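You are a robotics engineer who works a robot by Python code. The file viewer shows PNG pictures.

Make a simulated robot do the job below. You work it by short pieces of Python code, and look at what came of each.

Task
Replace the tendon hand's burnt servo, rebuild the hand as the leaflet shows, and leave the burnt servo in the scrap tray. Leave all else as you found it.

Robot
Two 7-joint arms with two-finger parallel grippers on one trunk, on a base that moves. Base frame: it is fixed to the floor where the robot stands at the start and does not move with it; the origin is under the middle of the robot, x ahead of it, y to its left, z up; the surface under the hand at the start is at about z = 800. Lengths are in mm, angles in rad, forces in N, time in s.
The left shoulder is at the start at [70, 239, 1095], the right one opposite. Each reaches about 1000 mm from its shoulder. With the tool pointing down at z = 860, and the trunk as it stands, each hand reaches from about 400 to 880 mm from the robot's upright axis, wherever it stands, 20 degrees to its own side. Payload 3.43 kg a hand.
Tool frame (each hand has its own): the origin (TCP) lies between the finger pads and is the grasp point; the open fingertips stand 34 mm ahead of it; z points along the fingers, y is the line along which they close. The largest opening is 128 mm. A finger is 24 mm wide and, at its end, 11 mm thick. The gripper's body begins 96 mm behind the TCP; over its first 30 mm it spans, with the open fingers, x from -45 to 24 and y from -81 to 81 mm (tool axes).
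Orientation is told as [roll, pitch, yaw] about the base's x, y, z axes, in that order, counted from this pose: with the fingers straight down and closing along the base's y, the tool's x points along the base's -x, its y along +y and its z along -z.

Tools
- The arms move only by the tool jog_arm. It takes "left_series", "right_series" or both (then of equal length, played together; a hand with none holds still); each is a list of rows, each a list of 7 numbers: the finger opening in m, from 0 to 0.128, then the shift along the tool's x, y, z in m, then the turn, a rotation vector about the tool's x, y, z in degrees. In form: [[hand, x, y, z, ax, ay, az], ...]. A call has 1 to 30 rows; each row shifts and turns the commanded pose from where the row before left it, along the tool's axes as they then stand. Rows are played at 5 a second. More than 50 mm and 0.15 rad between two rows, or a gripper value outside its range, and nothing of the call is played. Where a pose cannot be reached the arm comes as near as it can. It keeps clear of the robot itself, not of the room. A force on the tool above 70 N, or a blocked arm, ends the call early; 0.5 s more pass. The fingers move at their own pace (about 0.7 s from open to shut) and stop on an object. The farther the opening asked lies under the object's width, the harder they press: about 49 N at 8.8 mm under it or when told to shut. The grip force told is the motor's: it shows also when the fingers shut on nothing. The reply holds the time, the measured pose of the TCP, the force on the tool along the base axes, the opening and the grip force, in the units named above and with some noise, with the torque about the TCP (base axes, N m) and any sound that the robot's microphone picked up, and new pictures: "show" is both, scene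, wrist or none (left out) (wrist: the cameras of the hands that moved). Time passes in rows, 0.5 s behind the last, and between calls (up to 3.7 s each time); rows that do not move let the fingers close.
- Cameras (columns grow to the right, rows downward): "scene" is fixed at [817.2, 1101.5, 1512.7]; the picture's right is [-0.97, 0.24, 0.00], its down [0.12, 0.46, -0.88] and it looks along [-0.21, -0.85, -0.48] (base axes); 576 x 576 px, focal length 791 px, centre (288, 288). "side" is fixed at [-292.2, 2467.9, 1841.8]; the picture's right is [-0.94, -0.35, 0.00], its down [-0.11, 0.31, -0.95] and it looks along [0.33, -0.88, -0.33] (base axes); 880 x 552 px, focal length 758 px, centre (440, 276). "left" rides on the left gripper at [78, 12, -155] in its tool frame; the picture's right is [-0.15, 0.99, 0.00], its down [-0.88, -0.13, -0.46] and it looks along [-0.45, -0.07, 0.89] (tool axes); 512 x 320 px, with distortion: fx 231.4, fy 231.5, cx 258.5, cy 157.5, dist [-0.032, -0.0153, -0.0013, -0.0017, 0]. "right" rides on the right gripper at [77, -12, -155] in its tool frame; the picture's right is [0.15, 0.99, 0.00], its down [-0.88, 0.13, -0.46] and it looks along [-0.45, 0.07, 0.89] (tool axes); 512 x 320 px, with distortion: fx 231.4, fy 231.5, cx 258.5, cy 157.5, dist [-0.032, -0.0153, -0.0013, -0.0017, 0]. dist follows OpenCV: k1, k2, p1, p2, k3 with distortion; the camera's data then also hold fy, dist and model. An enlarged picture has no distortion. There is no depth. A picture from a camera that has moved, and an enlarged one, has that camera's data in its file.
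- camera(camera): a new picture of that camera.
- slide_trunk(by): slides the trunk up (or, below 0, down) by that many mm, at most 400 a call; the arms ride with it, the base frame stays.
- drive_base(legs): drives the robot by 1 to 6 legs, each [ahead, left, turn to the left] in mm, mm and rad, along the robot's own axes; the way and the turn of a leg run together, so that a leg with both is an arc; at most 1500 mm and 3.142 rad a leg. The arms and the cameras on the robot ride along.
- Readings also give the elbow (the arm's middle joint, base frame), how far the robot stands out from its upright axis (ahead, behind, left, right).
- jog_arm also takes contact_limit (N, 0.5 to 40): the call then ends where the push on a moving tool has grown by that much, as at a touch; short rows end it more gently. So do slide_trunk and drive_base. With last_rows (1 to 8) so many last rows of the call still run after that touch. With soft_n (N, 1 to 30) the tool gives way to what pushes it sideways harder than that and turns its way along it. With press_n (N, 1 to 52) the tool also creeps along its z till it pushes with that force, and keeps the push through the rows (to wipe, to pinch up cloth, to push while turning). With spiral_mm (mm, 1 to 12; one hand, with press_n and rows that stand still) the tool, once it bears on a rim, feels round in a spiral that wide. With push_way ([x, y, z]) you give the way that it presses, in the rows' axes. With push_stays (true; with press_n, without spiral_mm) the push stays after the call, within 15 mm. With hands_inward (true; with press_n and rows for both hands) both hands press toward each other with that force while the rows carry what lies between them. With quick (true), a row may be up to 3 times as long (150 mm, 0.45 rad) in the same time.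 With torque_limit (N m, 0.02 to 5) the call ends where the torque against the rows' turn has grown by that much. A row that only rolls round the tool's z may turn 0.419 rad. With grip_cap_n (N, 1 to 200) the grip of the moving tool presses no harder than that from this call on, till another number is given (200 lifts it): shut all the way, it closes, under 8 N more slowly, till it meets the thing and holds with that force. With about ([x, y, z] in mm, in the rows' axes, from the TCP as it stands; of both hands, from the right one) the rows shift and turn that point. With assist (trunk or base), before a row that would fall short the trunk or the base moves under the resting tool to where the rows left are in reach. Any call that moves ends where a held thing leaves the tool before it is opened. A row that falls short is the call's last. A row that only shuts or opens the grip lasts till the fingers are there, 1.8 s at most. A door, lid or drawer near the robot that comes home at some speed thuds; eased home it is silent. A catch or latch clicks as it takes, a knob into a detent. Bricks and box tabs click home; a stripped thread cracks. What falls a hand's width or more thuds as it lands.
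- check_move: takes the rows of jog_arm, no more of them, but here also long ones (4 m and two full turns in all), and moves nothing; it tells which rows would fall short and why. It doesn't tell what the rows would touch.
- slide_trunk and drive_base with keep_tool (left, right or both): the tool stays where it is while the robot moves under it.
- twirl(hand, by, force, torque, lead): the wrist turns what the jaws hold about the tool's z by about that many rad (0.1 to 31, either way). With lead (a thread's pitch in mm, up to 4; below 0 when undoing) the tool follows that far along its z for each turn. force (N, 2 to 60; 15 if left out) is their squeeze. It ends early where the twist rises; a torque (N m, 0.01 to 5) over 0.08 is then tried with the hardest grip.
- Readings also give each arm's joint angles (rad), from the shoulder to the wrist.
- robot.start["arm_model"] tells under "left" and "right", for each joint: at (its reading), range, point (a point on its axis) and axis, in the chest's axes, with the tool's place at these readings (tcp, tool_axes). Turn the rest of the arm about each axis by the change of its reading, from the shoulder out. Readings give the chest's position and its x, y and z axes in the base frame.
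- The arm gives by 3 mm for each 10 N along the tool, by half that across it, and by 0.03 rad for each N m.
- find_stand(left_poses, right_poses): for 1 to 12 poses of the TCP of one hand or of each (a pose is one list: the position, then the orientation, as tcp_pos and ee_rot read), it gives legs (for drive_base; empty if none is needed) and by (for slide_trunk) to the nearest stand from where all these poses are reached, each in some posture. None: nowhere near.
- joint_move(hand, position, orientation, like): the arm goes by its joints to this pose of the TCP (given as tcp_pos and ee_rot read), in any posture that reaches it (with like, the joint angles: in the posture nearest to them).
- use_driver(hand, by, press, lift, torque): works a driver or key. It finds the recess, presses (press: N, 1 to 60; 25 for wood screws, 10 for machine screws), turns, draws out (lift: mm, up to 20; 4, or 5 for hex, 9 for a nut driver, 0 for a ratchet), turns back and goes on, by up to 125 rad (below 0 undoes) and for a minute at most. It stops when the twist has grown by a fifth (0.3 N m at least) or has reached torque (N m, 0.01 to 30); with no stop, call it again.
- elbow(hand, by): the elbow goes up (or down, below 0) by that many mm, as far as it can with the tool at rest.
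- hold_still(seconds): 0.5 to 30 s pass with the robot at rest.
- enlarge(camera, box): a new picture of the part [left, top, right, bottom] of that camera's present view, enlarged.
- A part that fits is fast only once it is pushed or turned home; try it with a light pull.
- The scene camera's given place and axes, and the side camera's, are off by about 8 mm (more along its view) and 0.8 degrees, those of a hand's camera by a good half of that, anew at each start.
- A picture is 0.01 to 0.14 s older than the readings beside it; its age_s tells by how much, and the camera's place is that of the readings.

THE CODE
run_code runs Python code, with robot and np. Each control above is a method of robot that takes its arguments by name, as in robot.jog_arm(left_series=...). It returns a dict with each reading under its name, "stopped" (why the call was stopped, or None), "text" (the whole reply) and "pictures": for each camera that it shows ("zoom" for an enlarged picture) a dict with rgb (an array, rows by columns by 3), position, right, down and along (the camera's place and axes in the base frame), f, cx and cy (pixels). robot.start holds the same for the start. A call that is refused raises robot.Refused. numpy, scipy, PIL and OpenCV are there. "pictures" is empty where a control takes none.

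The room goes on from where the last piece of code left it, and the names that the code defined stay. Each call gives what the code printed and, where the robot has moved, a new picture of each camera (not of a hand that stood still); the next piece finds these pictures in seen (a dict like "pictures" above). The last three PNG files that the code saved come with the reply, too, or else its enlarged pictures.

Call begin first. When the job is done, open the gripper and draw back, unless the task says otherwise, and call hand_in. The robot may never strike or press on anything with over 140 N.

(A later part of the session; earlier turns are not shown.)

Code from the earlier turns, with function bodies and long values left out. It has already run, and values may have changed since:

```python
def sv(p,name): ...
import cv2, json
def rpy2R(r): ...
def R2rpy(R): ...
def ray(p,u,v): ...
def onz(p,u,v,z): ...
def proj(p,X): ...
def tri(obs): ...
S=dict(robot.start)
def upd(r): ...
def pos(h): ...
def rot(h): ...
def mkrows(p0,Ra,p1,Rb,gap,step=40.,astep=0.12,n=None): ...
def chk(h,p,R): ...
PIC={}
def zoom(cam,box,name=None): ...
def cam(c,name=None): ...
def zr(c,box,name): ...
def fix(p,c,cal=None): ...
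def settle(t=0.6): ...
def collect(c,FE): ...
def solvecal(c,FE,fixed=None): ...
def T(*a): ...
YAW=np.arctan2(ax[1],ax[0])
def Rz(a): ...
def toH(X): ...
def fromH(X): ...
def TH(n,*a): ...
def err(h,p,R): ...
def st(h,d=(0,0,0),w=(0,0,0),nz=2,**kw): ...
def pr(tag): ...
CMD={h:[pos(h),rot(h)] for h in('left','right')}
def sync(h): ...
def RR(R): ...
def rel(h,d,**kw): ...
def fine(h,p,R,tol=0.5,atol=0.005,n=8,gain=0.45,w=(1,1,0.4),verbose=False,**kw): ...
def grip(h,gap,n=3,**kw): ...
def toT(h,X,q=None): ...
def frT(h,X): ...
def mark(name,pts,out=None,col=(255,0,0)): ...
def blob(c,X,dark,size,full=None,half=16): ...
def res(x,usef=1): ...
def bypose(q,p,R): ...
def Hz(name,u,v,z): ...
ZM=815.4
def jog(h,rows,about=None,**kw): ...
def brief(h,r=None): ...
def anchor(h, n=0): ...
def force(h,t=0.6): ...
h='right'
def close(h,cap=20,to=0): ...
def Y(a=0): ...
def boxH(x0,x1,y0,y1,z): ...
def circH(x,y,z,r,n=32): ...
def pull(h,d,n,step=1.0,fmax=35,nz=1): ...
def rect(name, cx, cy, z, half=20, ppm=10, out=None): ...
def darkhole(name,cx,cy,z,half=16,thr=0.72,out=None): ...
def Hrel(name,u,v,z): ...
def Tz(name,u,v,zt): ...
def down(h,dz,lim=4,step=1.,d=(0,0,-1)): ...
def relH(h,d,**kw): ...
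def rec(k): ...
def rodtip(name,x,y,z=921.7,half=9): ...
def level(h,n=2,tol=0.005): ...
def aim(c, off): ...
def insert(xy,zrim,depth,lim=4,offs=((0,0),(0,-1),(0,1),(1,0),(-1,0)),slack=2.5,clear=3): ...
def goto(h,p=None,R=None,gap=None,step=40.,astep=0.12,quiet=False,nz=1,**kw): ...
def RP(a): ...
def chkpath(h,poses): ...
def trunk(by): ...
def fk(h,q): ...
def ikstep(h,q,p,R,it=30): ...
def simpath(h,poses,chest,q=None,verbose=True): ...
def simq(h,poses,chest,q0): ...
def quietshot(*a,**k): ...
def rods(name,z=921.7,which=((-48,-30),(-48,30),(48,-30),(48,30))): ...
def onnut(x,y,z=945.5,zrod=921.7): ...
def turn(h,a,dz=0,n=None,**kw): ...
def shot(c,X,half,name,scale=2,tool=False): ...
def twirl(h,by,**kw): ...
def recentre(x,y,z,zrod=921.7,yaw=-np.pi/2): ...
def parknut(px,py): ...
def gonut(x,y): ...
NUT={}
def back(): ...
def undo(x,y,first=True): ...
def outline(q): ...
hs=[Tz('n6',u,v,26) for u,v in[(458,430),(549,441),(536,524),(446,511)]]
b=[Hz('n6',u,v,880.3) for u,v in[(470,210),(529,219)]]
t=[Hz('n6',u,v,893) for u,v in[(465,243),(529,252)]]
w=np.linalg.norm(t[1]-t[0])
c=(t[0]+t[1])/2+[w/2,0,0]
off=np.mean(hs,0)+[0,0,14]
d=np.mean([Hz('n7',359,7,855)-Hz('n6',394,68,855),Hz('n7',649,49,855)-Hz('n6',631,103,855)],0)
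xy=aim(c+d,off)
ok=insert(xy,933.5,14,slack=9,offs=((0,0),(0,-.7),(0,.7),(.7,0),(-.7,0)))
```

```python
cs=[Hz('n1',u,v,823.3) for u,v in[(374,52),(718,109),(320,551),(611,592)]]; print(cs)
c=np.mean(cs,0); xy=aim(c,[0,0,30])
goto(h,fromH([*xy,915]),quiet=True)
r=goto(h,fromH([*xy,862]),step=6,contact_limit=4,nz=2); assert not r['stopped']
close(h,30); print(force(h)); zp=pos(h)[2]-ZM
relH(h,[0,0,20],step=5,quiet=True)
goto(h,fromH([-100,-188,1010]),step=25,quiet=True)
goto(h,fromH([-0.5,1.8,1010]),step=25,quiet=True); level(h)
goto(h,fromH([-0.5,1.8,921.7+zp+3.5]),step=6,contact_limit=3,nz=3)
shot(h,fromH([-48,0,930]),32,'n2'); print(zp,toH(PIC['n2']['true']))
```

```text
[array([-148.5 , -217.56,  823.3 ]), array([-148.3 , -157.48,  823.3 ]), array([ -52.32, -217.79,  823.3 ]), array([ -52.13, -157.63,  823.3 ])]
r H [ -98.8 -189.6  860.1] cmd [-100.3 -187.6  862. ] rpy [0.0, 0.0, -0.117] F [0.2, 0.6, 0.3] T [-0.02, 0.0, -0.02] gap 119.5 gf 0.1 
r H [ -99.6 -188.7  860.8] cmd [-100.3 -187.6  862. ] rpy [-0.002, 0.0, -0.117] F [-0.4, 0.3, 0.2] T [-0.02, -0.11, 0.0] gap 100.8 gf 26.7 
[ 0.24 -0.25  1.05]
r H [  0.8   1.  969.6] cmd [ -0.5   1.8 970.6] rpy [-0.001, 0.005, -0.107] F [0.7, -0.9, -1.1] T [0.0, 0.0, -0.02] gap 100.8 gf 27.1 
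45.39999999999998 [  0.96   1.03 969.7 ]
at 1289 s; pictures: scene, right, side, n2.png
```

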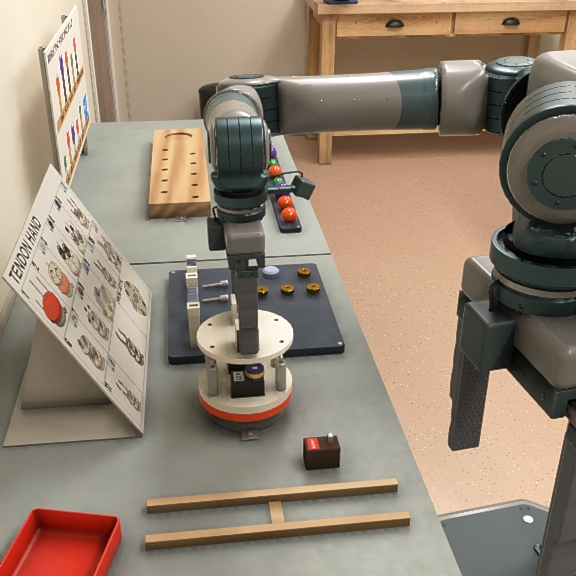

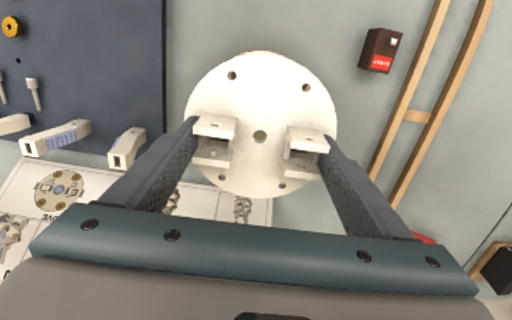

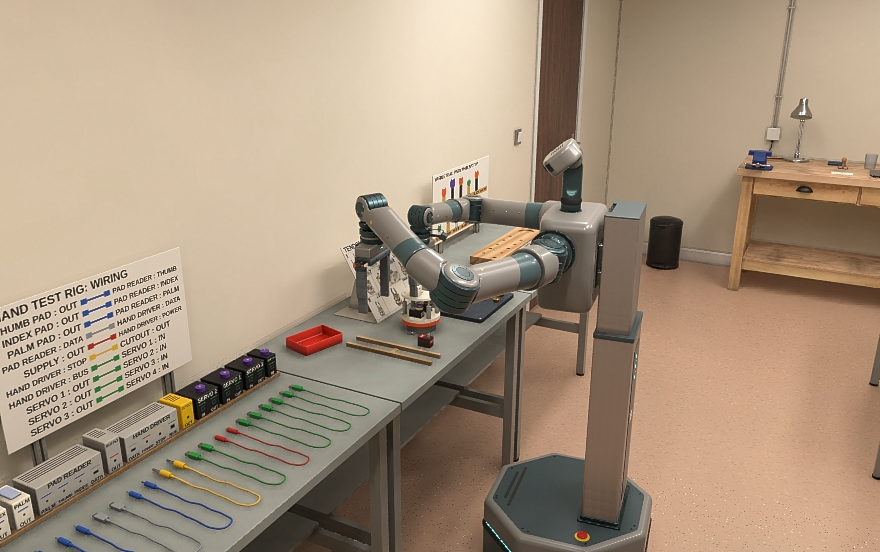

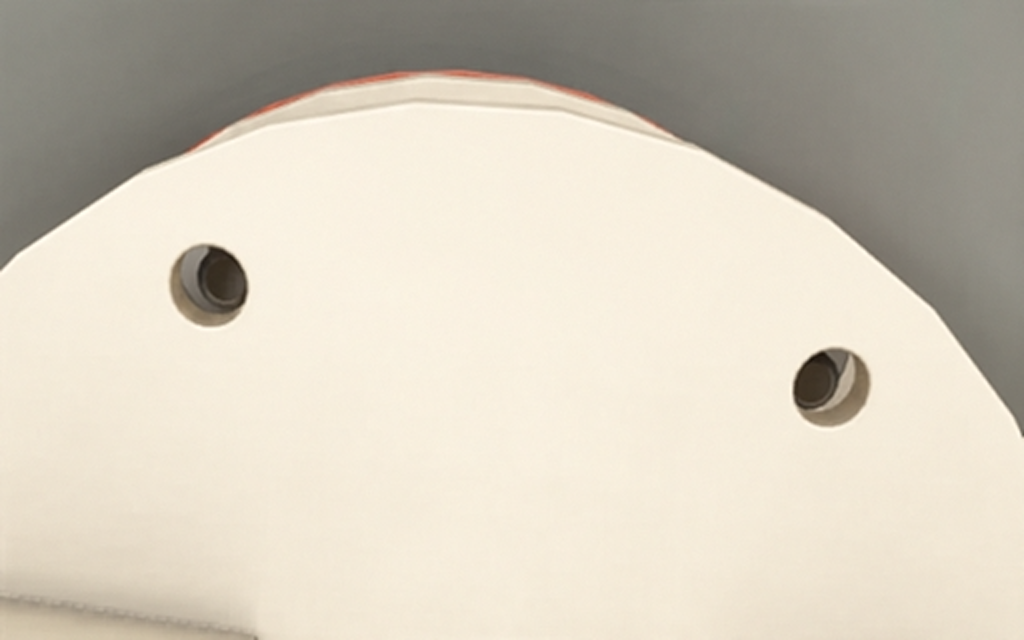

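```python
ho=[Hz('n2',u,v,932.3) for u,v in[(209,284),(831,386)]]; ti=[Hz('n2',u,v,921.7) for u,v in[(228,281),(814,383)]]; print(ho,ti)
da=np.arctan2(*(ho[1]-ho[0])[:2])-np.arctan2(*(ti[1]-ti[0])[:2]); print('turn',da)
da=-0.008
R=CMD[h][1]; goto(h,None,Rz(da)@R,nz=3); CMD[h][1]=R
d=np.mean(ti,0)-np.mean(ho,0); d[1]-=-48*da; print(d)
relH(h,[d[0],d[1],0],nz=3)
shot(h,fromH([-48,0,930]),32,'n2')
```

```text
[array([-48.72, -29.01, 932.3 ]), array([-49.09,  31.11, 932.3 ])] [array([-47.74, -28.14, 921.7 ]), array([-47.56,  31.68, 921.7 ])]
turn -0.009273553762866621
r H [  0.7   0.5 970. ] cmd [ -0.5   1.8 970.6] rpy [0.0, 0.008, -0.118] F [0.1, -0.3, -1.4] T [0.0, 0.0, 0.01] gap 100.8 gf 27.1 
[  1.26   0.33 -10.6 ]
r H [  1.6   0.8 969. ] cmd [  0.8   2.1 970.6] rpy [0.0, 0.008, -0.116] F [-0.5, 0.1, -1.4] T [0.0, 0.05, -0.02] gap 100.8 gf 27.2
at 1290 s; pictures: scene, side, n2.png
```

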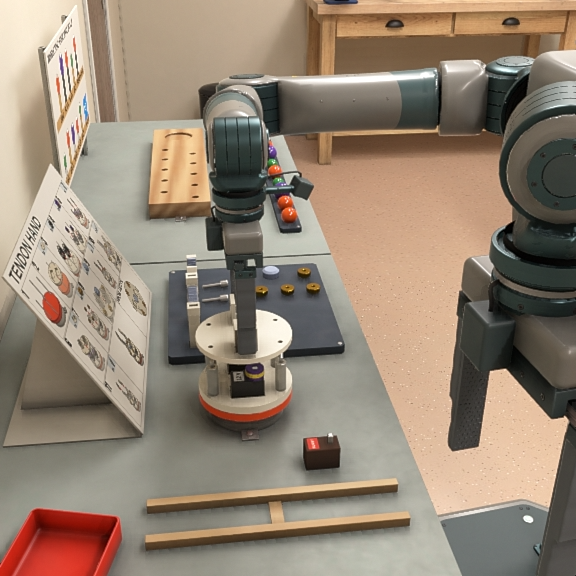

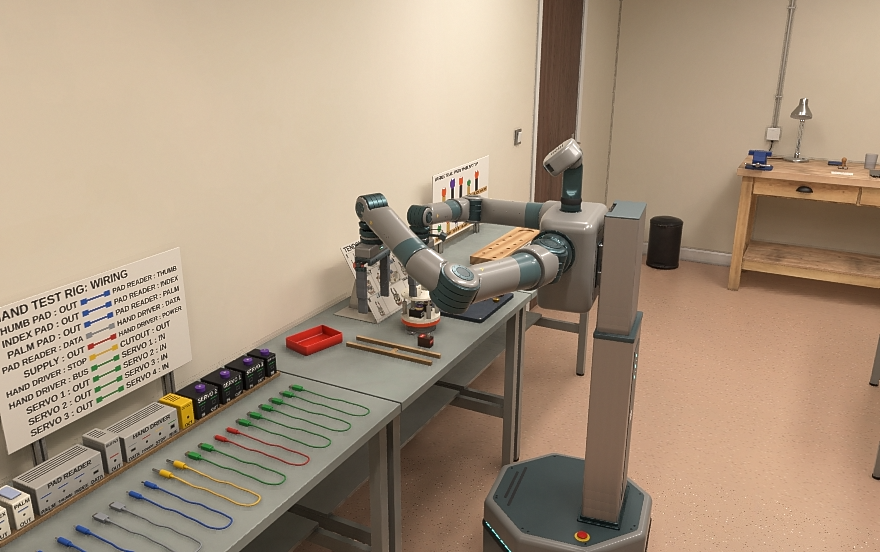

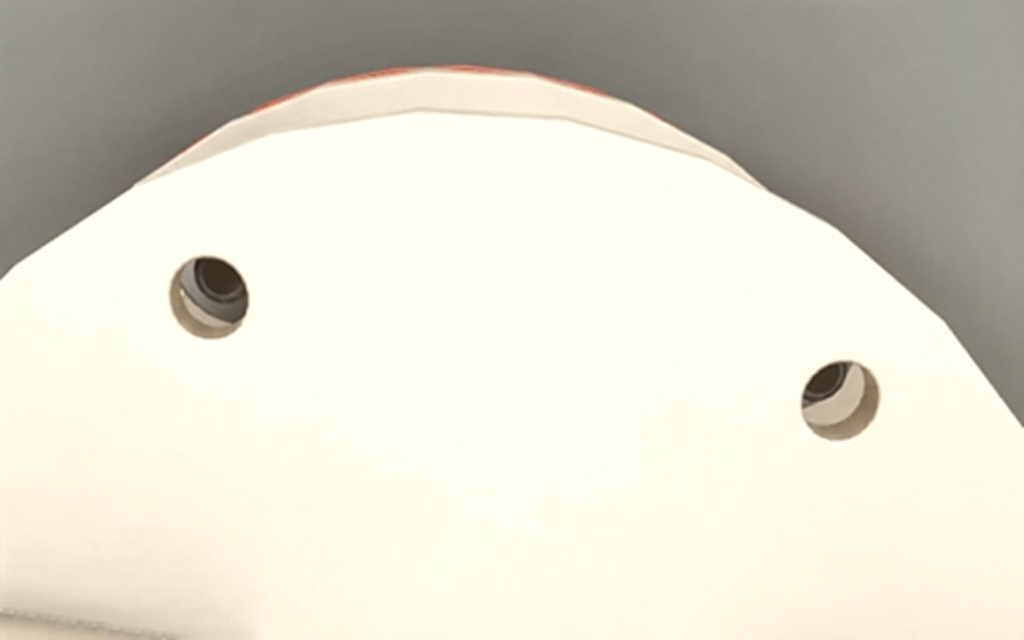

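```python
zt=PIC['n2']['tcp']['right'][0][2]-37.4
ho=[Hz('n2',u,v,zt) for u,v in[(209,297),(840,400)]]; ti=[Hz('n2',u,v,921.7) for u,v in[(221,277),(822,377)]]; d=np.mean(ti,0)-np.mean(ho,0); print(ho,ti,d)
relH(h,[d[0]*0.8,d[1]*0.8,0],nz=2,quiet=True)
down(h,29,5); print(force(h))
shot(h,fromH([-15,0,915]),60,'a')
```

```text
[array([-47.79, -28.22, 932.6 ]), array([-47.65,  31.98, 932.6 ])] [array([-48.24, -28.25, 921.7 ]), array([-47.97,  32.07, 921.7 ])] [ -0.39   0.03 -10.9 ]
TOUCH
r H [  1.6   0.6 952.3] cmd [  0.4   2.2 952.3] rpy [-0.002, 0.01, -0.118] F [0.6, -0.7, 0.5] T [-0.05, 0.04, -0.03] gap 100.8 gf 27.2 STOPPED
[ 1.15 -0.5  -0.03]
at 1296 s; pictures: scene, right, side, a.png
```

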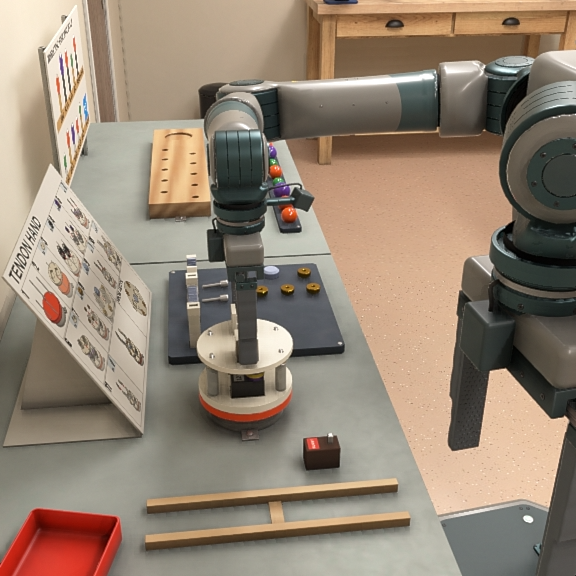

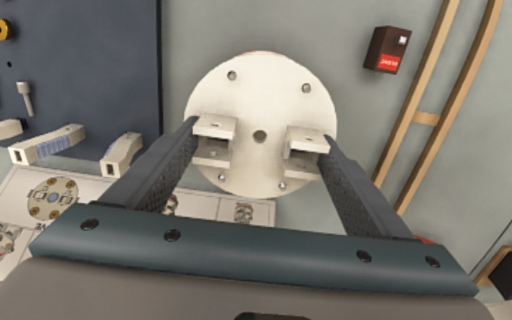

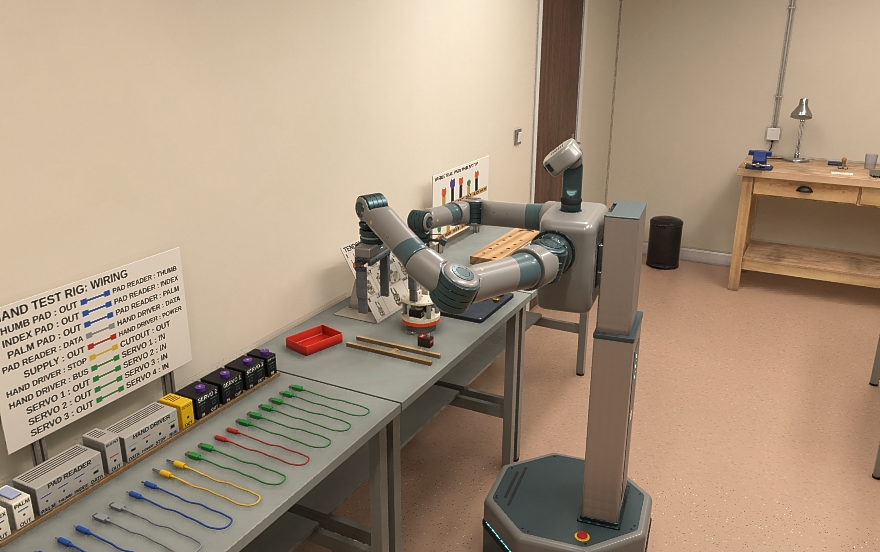

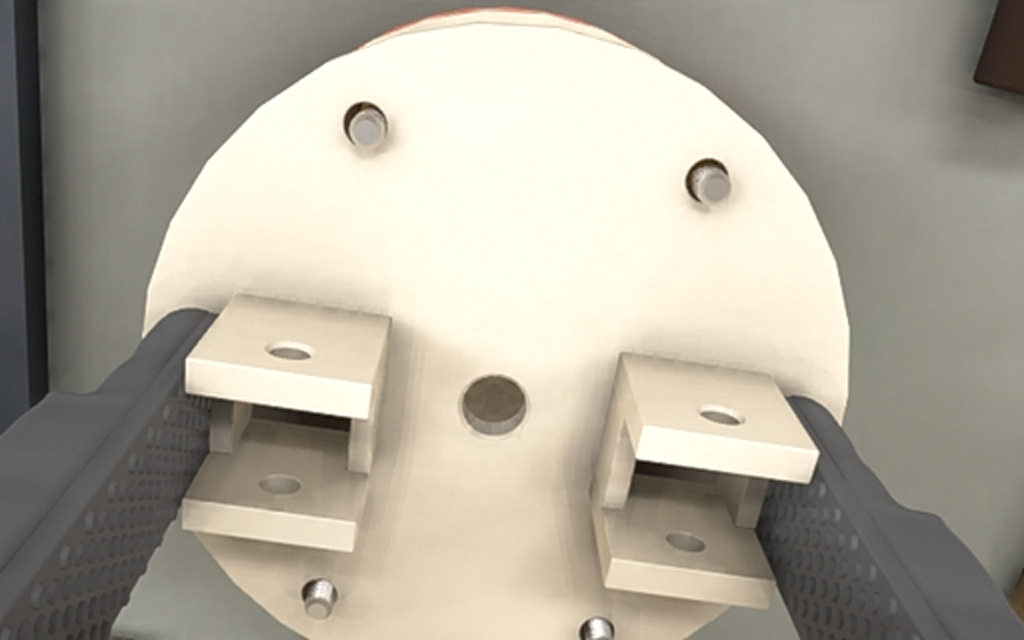

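```python
relH(h,[0.6,-0.1,0.5],nz=2,quiet=True); print(force(h))
down(h,12,6,step=0.8); print(force(h))
shot('scene',fromH([0,0,900]),75,'sc',scale=1)
```

```text
[ 0.39 -0.28 -1.4 ]
TOUCH
r H [  2.4  -0.9 951. ] cmd [  1.    2.1 951. ] rpy [0.0, 0.008, -0.116] F [0.5, -0.2, -1.5] T [-0.02, -0.02, 0.0] gap 100.8 gf 27.0 STOPPED
[ 0.03 -0.23 -1.29]
at 1300 s; pictures: scene, side, sc.png
```

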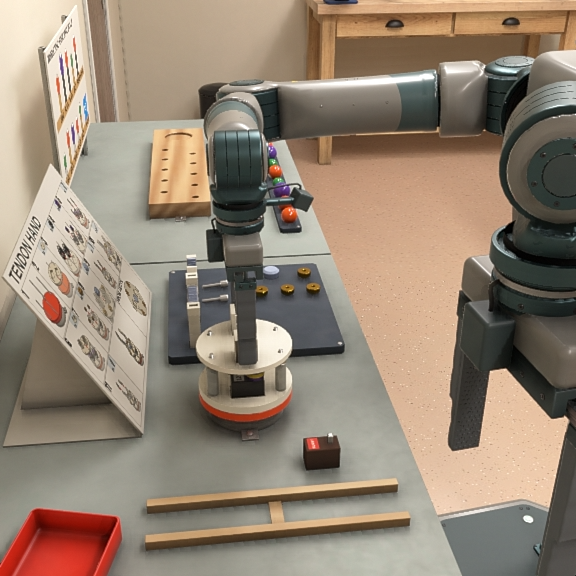

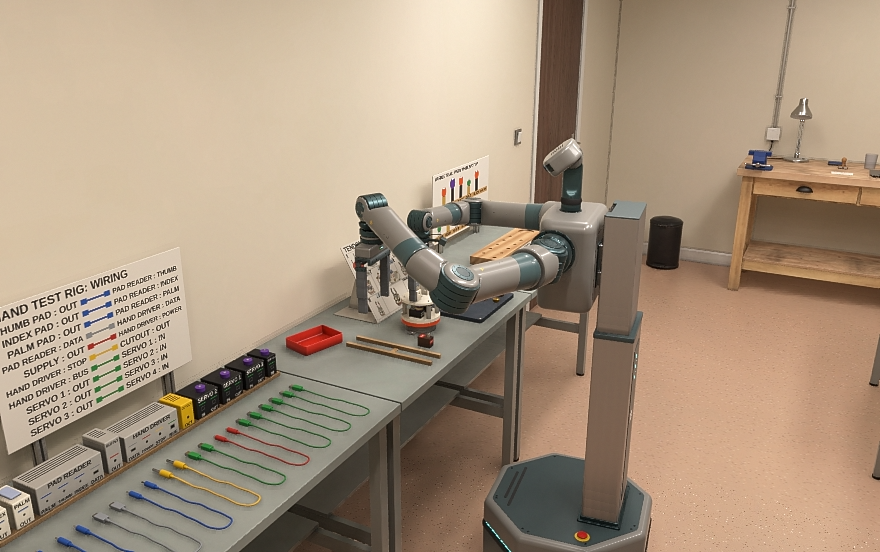

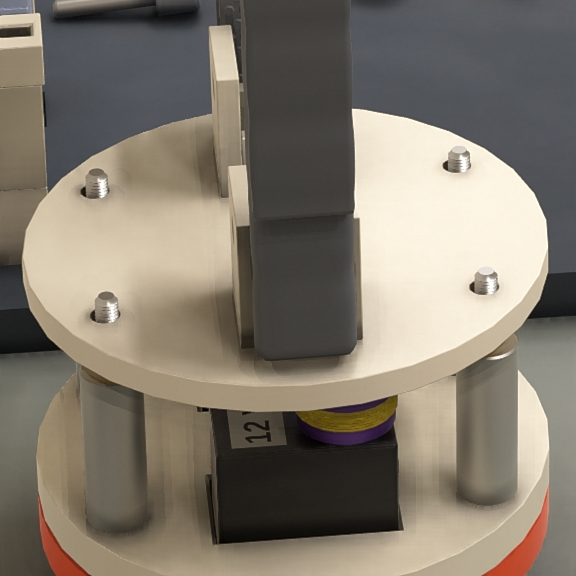

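```python
shot(h,fromH([-48,-30,917]),14,'a',scale=1); shot(h,fromH([-48,30,917]),14,'b',scale=1); print(toH(PIC['a']['true']))
shot('scene',fromH([-48,30,905]),25,'c',scale=1)
```

```text
[  2.89   0.4  953.32]
at 1300 s; pictures: a.png, b.png, c.png
```

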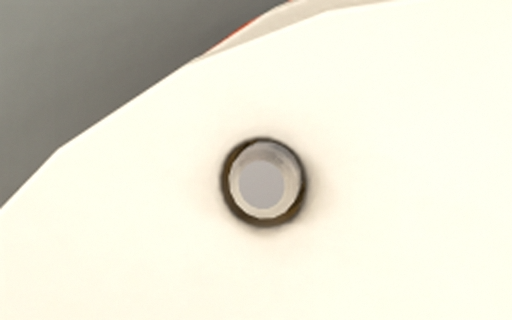

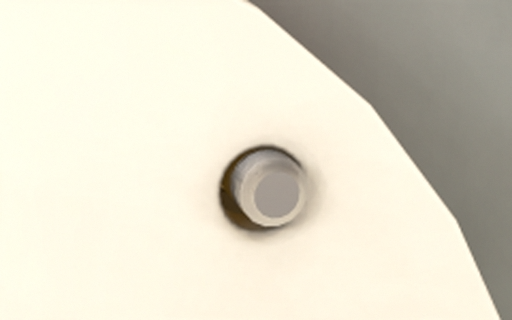

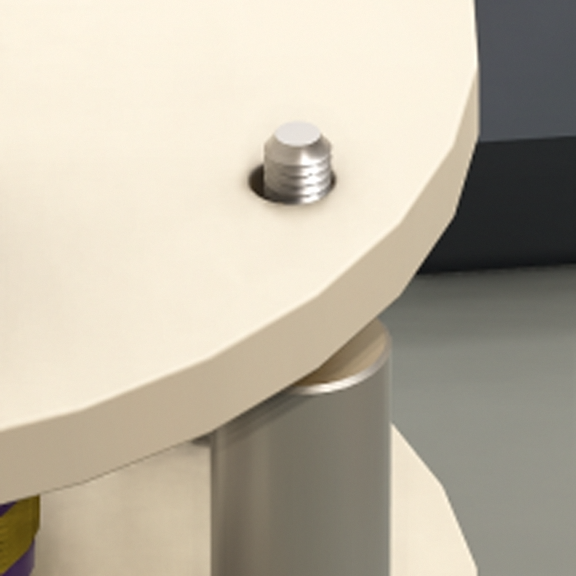

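```python
relH(h,[-0.4,0.45,1.0],nz=3,quiet=True); print(force(h))
down(h,12,6,step=0.8); print(force(h))
shot('scene',fromH([-48,30,905]),25,'c',scale=1)
```

```text
[ 0.56 -0.04 -1.62]
TOUCH
r H [  2.5   0.9 943.9] cmd [  0.6   2.5 943.9] rpy [-0.002, 0.001, -0.118] F [-0.8, -0.1, 0.4] T [-0.01, -0.03, -0.04] gap 100.8 gf 27.4 STOPPED
[-1.09  0.12 -0.05]
at 1306 s; pictures: scene, right, side, c.png
```

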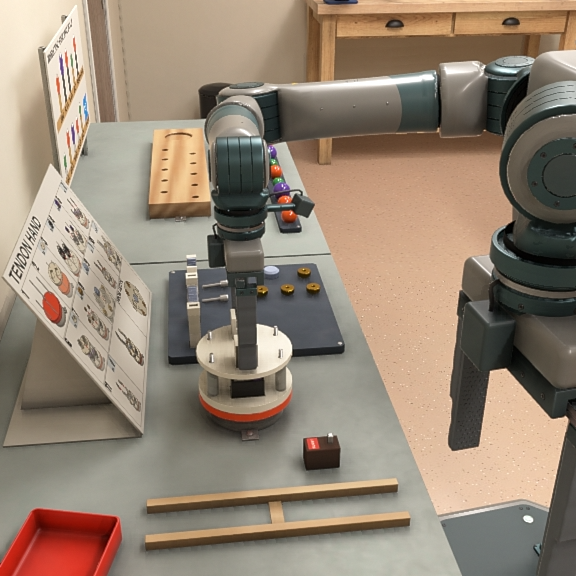

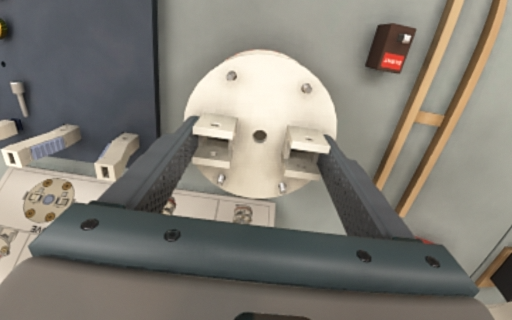

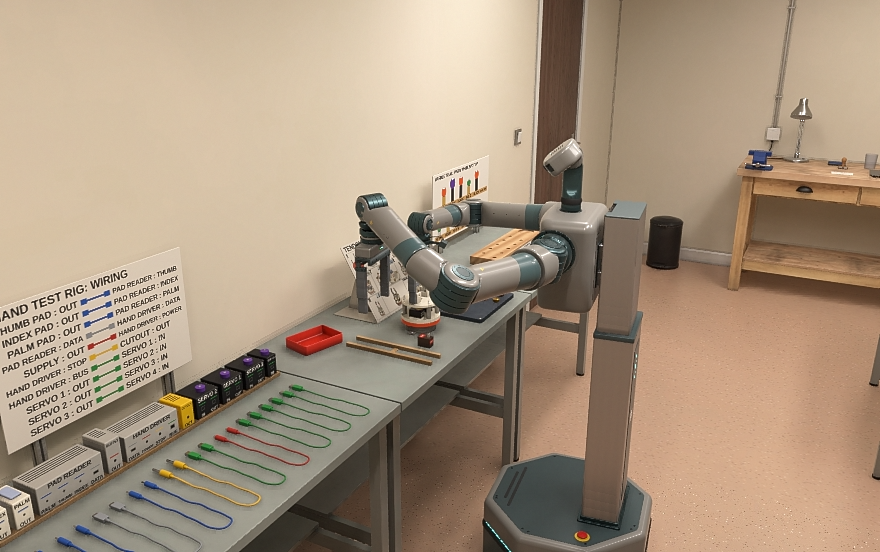

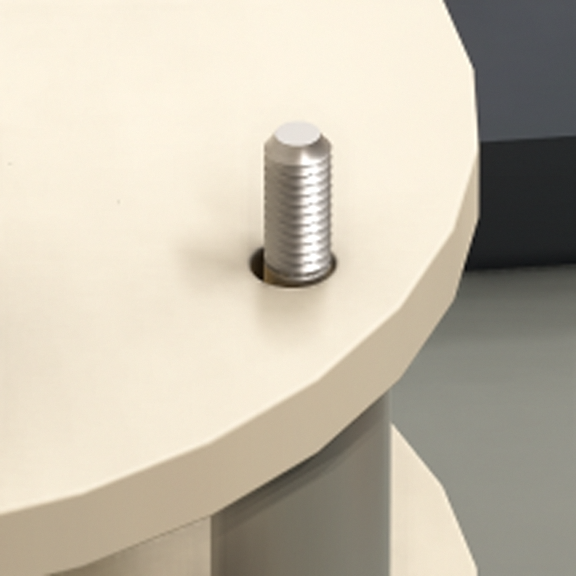

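```python
def goldcentre(name,cx,cy,z,half=22):
    # centre of the nut's flat top, from its dark bore
    im,Hh=rect(name,cx,cy,z,half); g=im.astype(np.float32)[:,:,0]
    yy,xx=np.mgrid[-70:71,-70:71]; r=np.hypot(xx,yy)/10
    k=(((r>4.1)&(r<6.8))/((r>4.1)&(r<6.8)).sum()-(r<3.7)/(r<3.7).sum()).astype(np.float32)
    gold=(im[:,:,0].astype(float)-im[:,:,2]>50).astype(np.float32); m=cv2.filter2D(gold,-1,(((r>4.5)&(r<6.8))/((r>4.5)&(r<6.8)).sum()).astype(np.float32))
    c=cv2.filter2D(g,-1,k)*(m>0.85); i,j=np.unravel_index(np.argmax(c),c.shape); return Hh[i,j],c[i,j]
def picknut(key):
    px,py,_=NUT[key]
    p=toH(CMD[h][0]); goto(h,fromH([p[0],p[1],max(p[2],1005)]),step=20,quiet=True)
    y=np.unwrap([YAW-np.pi/2,R2rpy(CMD[h][1])[2]])[1]
    if abs(y-YAW+np.pi/2)>2: goto(h,None,[0,0,(y+YAW-np.pi/2)/2],quiet=True)
    goto(h,fromH([-70,-130,1005]),Y(-np.pi/2),gap=36,quiet=True)
    goto(h,fromH([px,py,920]),quiet=True); level(h)
    goto(h,fromH([px,py,890]),step=8,nz=3,quiet=True)
    quietshot(h,fromH([px,py,829]),30,'n1'); c,sc=goldcentre('n1',px,py,829.4); print('nut',c,sc); assert sc>25 and np.hypot(c[0]-px,c[1]-py)<8
    xy=aim(c,[0,0,24]); dz=CMD[h][0][2]-PIC['n1']['true'][2]
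    goto(h,fromH([*xy,890]),quiet=True)
    r=goto(h,fromH([*xy,853+dz]),step=6,contact_limit=4,nz=2,quiet=True); assert not r['stopped']
    quietshot(h,fromH([px,py,829]),30,'n1'); c,sc=goldcentre('n1',px,py,829.4); xy=aim(c,[0,0,24])
    goto(h,fromH([*xy,853+dz]),nz=2,quiet=True)
    close(h,20); assert 21<S['right_finger_gap']<27
    quietshot(h,fromH([px,py,829]),30,'n1'); c,sc=goldcentre('n1',px,py,829.4); off=toT(h,fromH(c),PIC['n1']); print('in hand',off)
    relH(h,[0,0,20],step=5,quiet=True)
    goto(h,fromH([px,py,930]),quiet=True); goto(h,fromH([-70,-130,1020]),quiet=True)
    goto(h,fromH([key[0],key[1]+1.5,1030]),quiet=True); level(h)
    goto(h,fromH([key[0],key[1]+1.5,1010]),step=7,nz=3)
    return off+[0,0,14]
grip(h,120,3); relH(h,[0,0,60],step=12,quiet=True)
NOFF=picknut((-48,-30))
shot(h,fromH([-48,-30,921.7]),22,'n2'); rect('n2',-48,-30,921.7,10,30,'b');
```

```text
r H [  2.4   1.  944. ] cmd [  0.6   2.5 943.9] rpy [-0.004, 0.001, -0.118] F [-0.6, -1.0, 0.4] T [-0.03, -0.01, 0.02] gap 119.8 gf 0.1 
nut [ -55.85 -315.15  829.4 ] 95.75647
r H [ -54.8 -315.3  851.2] cmd [ -55.8 -314.9  853.1] rpy [-0.003, -0.005, -1.686] F [-0.1, -0.6, -0.7] T [-0.07, 0.0, 0.01] gap 23.7 gf 17.7 
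in hand [-0.65 -0.28 23.52]
r H [ -47.3  -28.5 1008.4] cmd [ -48.   -28.5 1010. ] rpy [-0.002, 0.001, -1.686] F [0.0, 0.6, -1.3] T [0.02, 0.0, -0.01] gap 23.7 gf 18.3
at 1328 s; pictures: scene, right, side, n2.png, b.png
```

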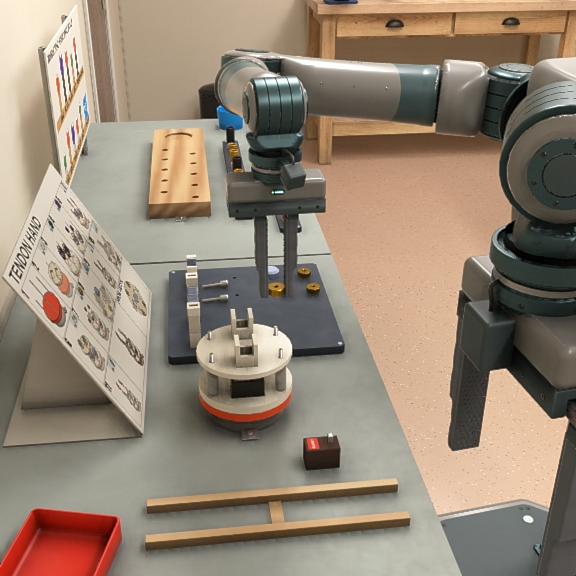

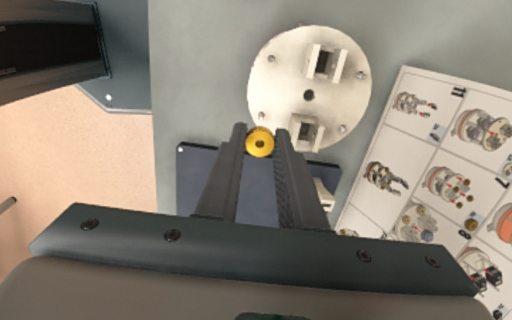

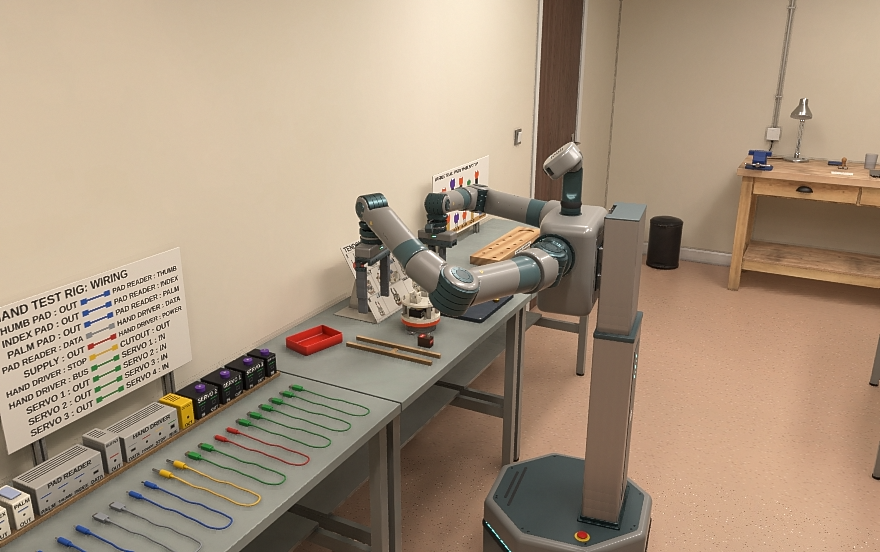

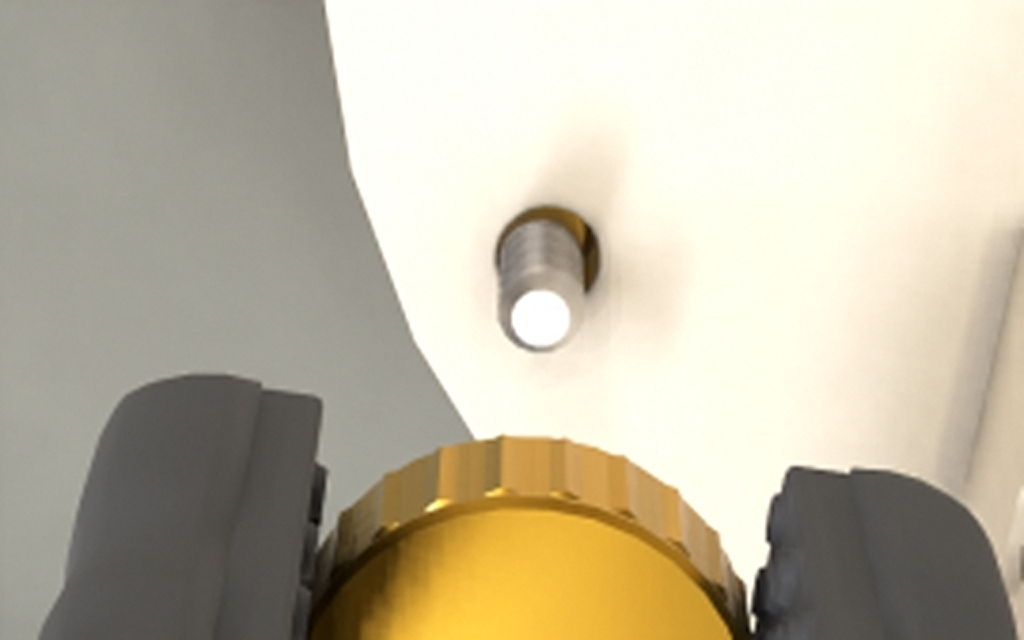

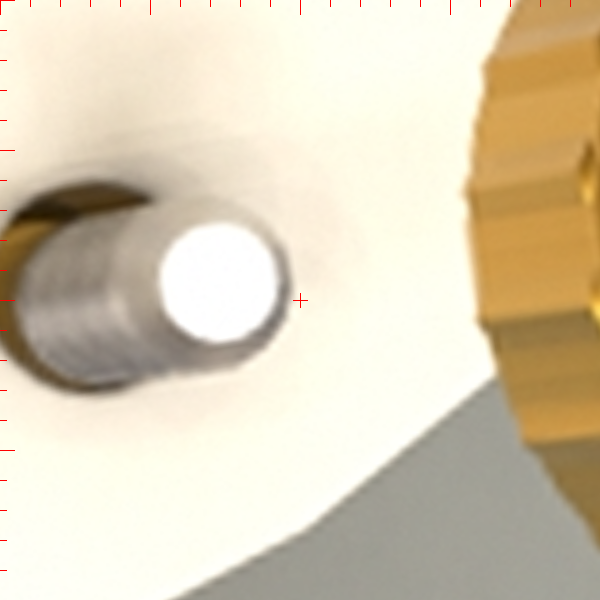

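```python
def baretip(name,x,y,z=921.7,half=9):
    im,Hh=rect(name,x,y,z,half); g=cv2.GaussianBlur(im.astype(np.float32).mean(2),(0,0),1.2)
    gy,gx=np.gradient(g); mag=np.hypot(gx,gy)+1.0; nx,ny=gx/mag,gy/mag
    yy,xx=np.mgrid[-26:27,-26:27]; r=np.hypot(xx,yy)+1e-6; ring=np.exp(-(r-19.5)**2/2/1.3**2); ring/=ring.sum()
    f=lambda a,k: cv2.filter2D(a.astype(np.float32),-1,k.astype(np.float32))
    c=f(nx*nx,ring*(xx/r)**2)+f(ny*ny,ring*(yy/r)**2)+2*f(nx*ny,ring*xx*yy/r/r)
    c=c[30:-30,30:-30]; i,j=np.unravel_index(np.argmax(c),c.shape); return Hh[i+30,j+30],c[i,j]
print(baretip('n2',-48,-30),Hz('n2',540,318,921.7))
c=Hz('n2',540,318,921.7); xy=aim(c,NOFF)
ok=insert(xy,959.2,12,lim=4,slack=5,offs=((0,0),(0,-.8),(0,.8),(.8,0),(-.8,0))); print(ok,force(h))
shot('scene',fromH([-48,-30,925]),30,'sc',scale=1)
```

```text
(array([-47.45, -27.25, 921.7 ]), np.float32(0.85680944)) [-47.48 -27.27 921.7 ]
TOUCH
try (0, 0) z 947.9 F [-1.9, -0.1, -0.8]
r H [-46.9 -28.1 947.9] cmd [-47.1 -26.7 947.9] rpy [-0.009, -0.001, -1.688] F [-1.9, -0.1, -0.8] T [0.06, 0.07, -0.02] gap 23.7 gf 17.9 STOPPED
True [-2.35  1.57 -0.63]
at 1337 s; pictures: scene, right, side, sc.png
```

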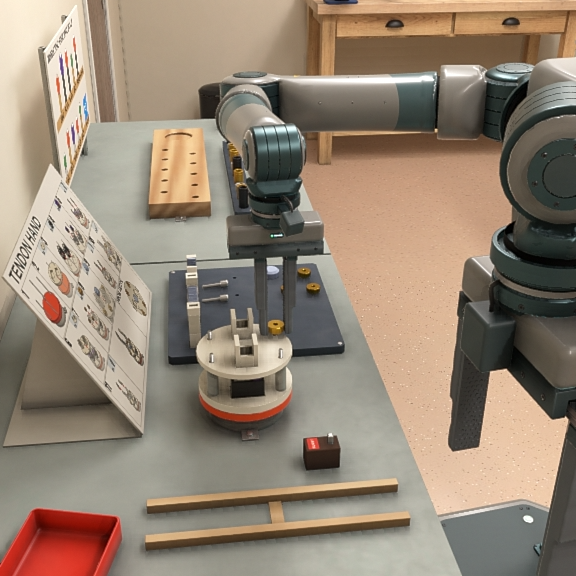

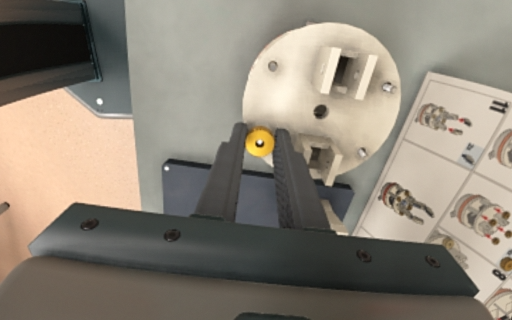

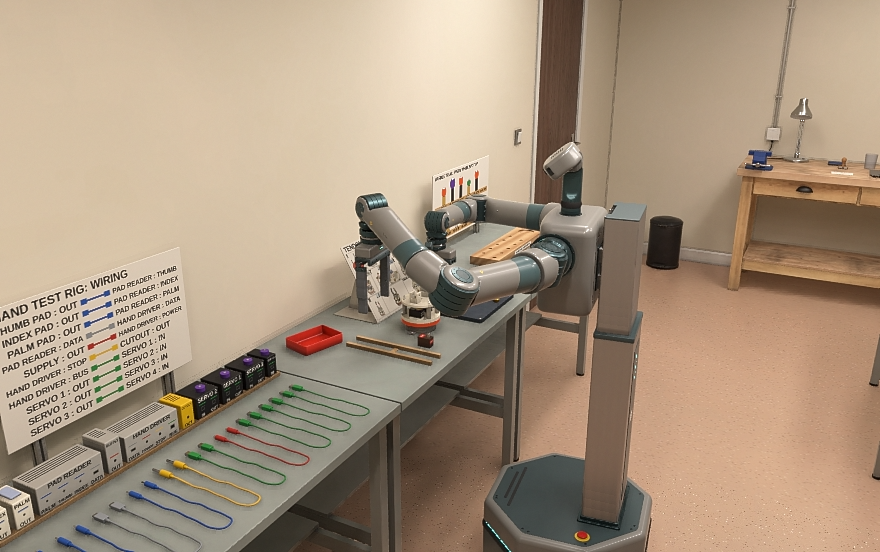

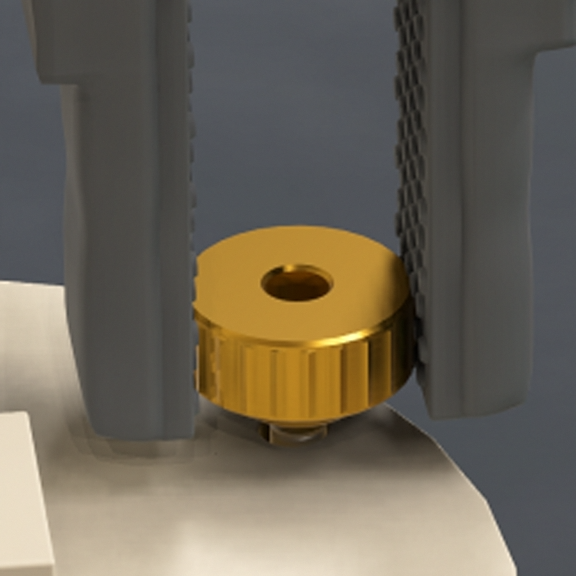

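```python
def ease(h,n=2,k=0.2):
    for i in range(n):
        F=force(h); F[2]=0
        if np.linalg.norm(F)<0.8: break
        rel(h,F*k,quiet=True,nz=2)
    return force(h)
print(ease(h)); relH(h,[0,0,-1],nz=2,quiet=True); print(force(h))
r=twirl(h,31,force=20,lead=1)
shot('scene',fromH([-48,-30,925]),30,'sc',scale=1)
```

```text
[-2.75  0.66 -0.22]
[ 0.3  -0.89  2.24]
t: 1400.1
fingers rolled: 18.326
strokes: 7
r H [-45.7 -29.7 946.5] cmd [-45.7 -29.7 946.5] rpy [-0.002, 0.0, 1.973] F [0.8, 0.2, 0.0] T [0.02, 0.0, -0.02] gap 37.7 gf 0.0
at 1400 s; pictures: scene, right, side, sc.png
```

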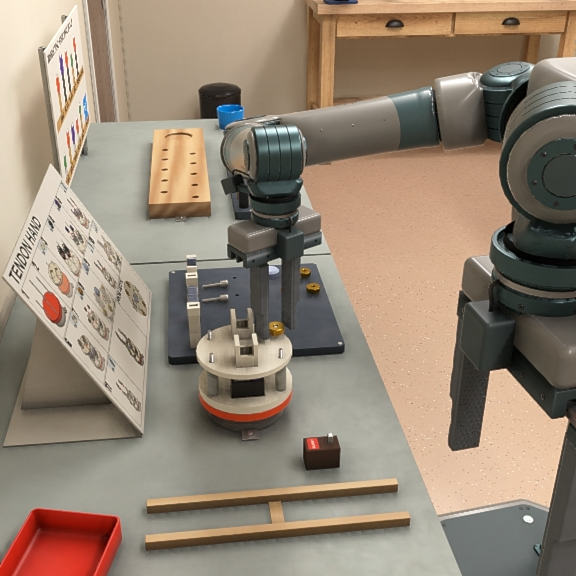

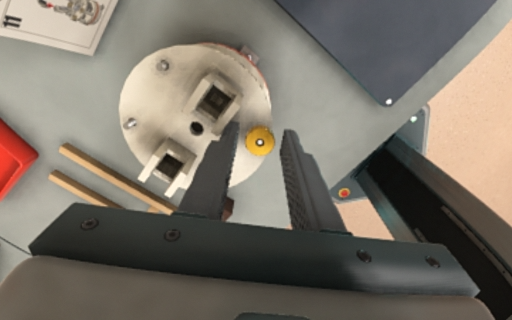

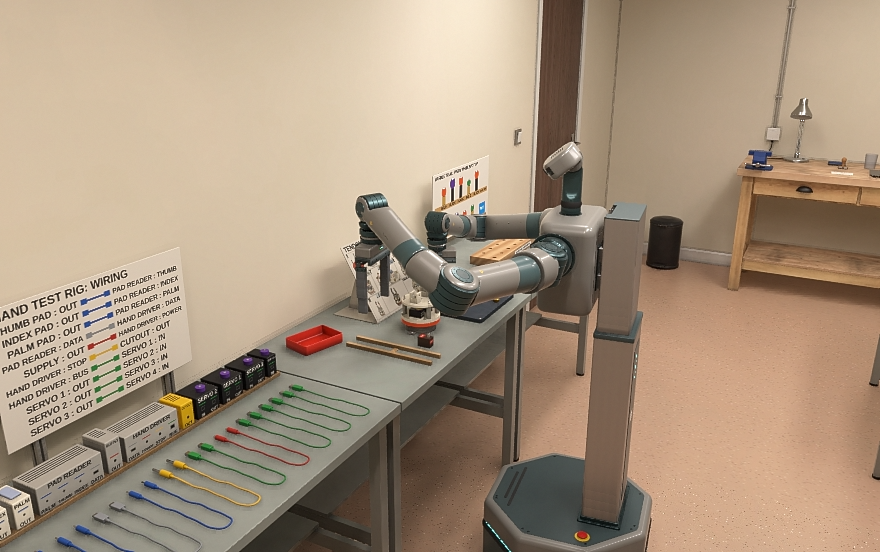

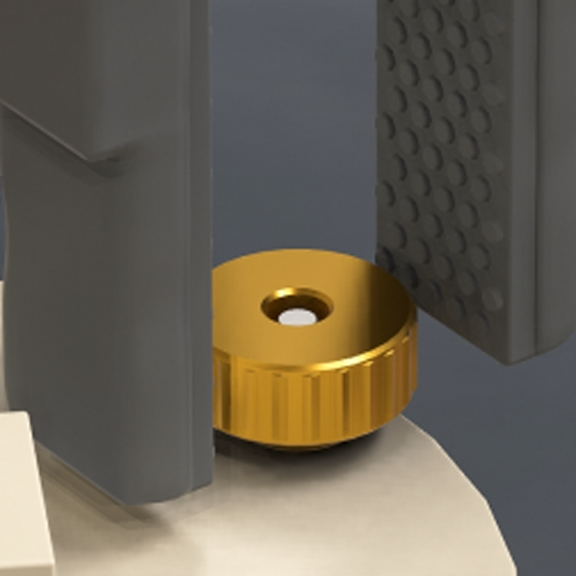

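```python
print(S['right_elbow'],S['right_joint angles'])
back(); recentre(-48,-30,946.5)
r=twirl(h,18,force=20,lead=1)
print(S['right_elbow'])
shot('scene',fromH([-48,-30,925]),30,'sc',scale=1)
```

```text
[526.6, -177.2, 1088.8] [1.326, 0.403, -1.234, 1.993, -1.689, 1.873, 2.702]
rod -48 -30 [1.75 1.35] 226
r H [-46.3 -28.1 946.6] cmd [-46.2 -28.7 946.1] rpy [-0.005, 0.0, -1.69] F [0.4, 0.2, -0.8] T [-0.01, -0.04, -0.01] gap 32.5 gf 0.0 
t: 1477.4
fingers rolled: 12.339
strokes: 10
stopped: it turns too hard, or the strokes slip, at about 0.54 N m
r H [-45.8 -28.1 946.3] cmd [-45.8 -28.1 946.3] rpy [-0.001, -0.002, -1.527] F [-0.2, 0.4, 0.0] T [0.04, 0.01, 0.01] gap 37.2 gf 0.0 STOPPED
[529.4, -186.5, 1120.5]
at 1477 s; pictures: scene, right, side, sc.png
```

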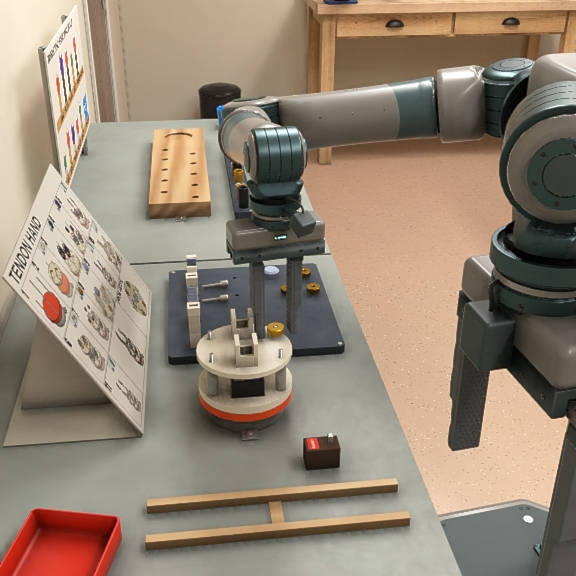

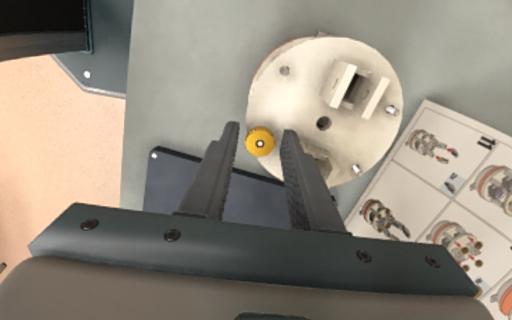

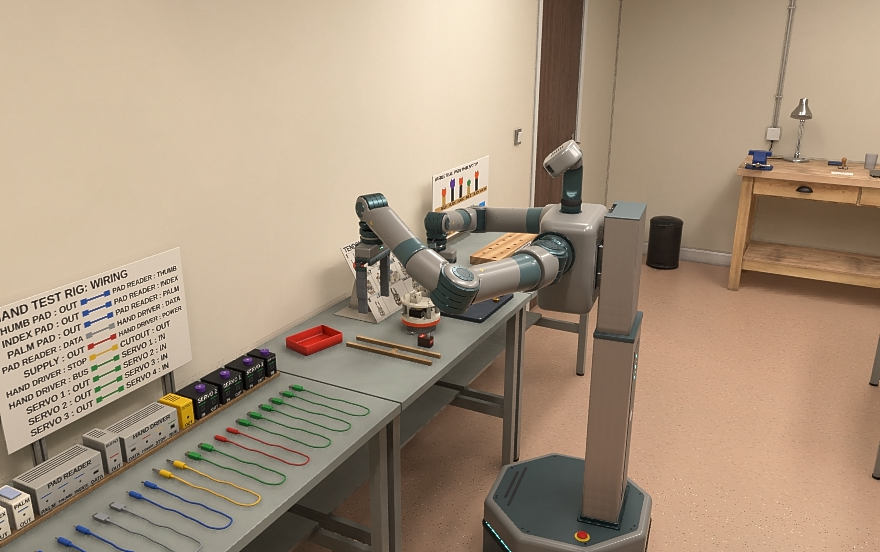

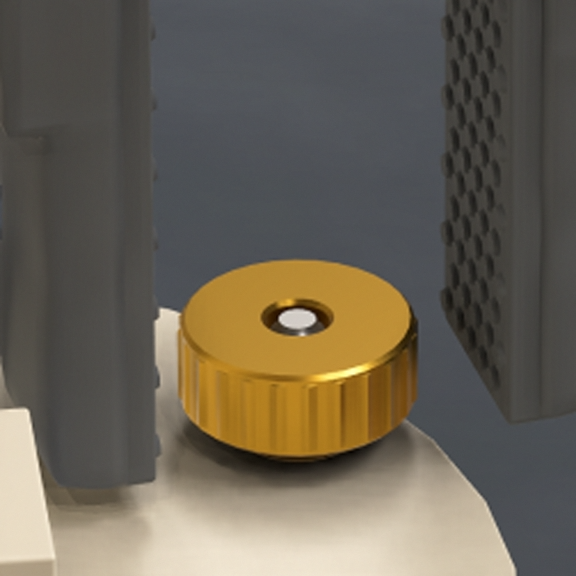

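```python
def fitnut(key):
    x,y=key
    off=picknut(key)
    quietshot(h,fromH([x,y,921.7]),22,'n2'); c,sc=baretip('n2',x,y); print('tip',c,sc)
    if sc<0.6 or np.hypot(c[0]-x,c[1]-y)>4.5: shot(h,fromH([x,y,921.7]),22,'n2'); return off
    return finishnut(key,c,off)
def finishnut(key,c,off):
    x,y=key; xy=aim(c,off)
    ok=insert(xy,959.2,12,lim=4,slack=6,offs=((0,0),(0,-.8),(0,.8),(.8,0),(-.8,0))); assert ok
    print(ease(h)); relH(h,[0,0,-1],nz=2,quiet=True); print(force(h))
    for i in range(3):
        if i: back(); recentre(x,y,946.5)
        r=twirl(h,18,force=20,lead=1)
        if r['stopped']: break
    shot('scene',fromH([x,y,925]),30,'sc_%d_%d'%key,scale=1)
    return True
relH(h,[0,0,45],step=10,quiet=True)
print(fitnut((48,30)))
```

```text
nut [-151.55 -315.75  829.4 ] 68.07145
r H [-152.3 -314.4  852.4] cmd [-152.2 -315.5  854.7] rpy [0.001, -0.008, -1.69] F [-0.4, -0.6, -0.2] T [0.02, 0.02, 0.01] gap 23.6 gf 20.0 
in hand [ 0.15 -0.25 23.83]
r H [  48.4   31.3 1007.5] cmd [  48.    31.5 1010. ] rpy [0.0, 0.003, -1.679] F [-0.2, -0.2, 0.0] T [0.02, -0.03, 0.03] gap 23.6 gf 19.6 
tip [ 48.95  31.45 921.7 ] 0.6903275
TOUCH
try (0, 0) z 956.4 F [0.2, -0.1, 0.4]
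TOUCH
try (0, -0.8) z 948.0 F [0.8, -0.3, 0.4]
r H [ 50.2  30.6 948. ] cmd [ 49.2  30.4 948. ] rpy [0.002, 0.003, -1.679] F [0.8, -0.3, 0.4] T [-0.04, -0.06, 0.02] gap 23.6 gf 19.6 STOPPED
[ 0.68 -0.73 -0.3 ]
[ 0.69 -0.65  2.03]
t: 1573.6
fingers rolled: 17.994
strokes: 7
r H [ 50.7  29.6 945.3] cmd [ 50.7  29.6 945.3] rpy [0.005, 0.01, 2.315] F [1.1, -0.4, 1.0] T [0.0, 0.0, 0.0] gap 37.6 gf 0.1 
rod 48 30 [ 1.75 -0.35] 132
r H [ 49.8  31.4 945.8] cmd [ 49.7  29.6 946.5] rpy [0.001, -0.002, -1.687] F [0.0, 0.4, 0.3] T [0.0, 0.03, 0.0] gap 32.5 gf 0.0 
t: 1630.1
fingers rolled: 7.837
strokes: 6
stopped: the arm has no room for the strokes
r H [ 52.4  33.4 946.5] cmd [ 52.4  33.4 946.5] rpy [0.016, -0.009, 1.308] F [-12.5, 3.3, 0.0] T [0.06, 0.26, -0.06] gap 23.8 gf 18.6 STOPPED
True
at 1630 s; pictures: scene, right, side, sc_48_30.png
```

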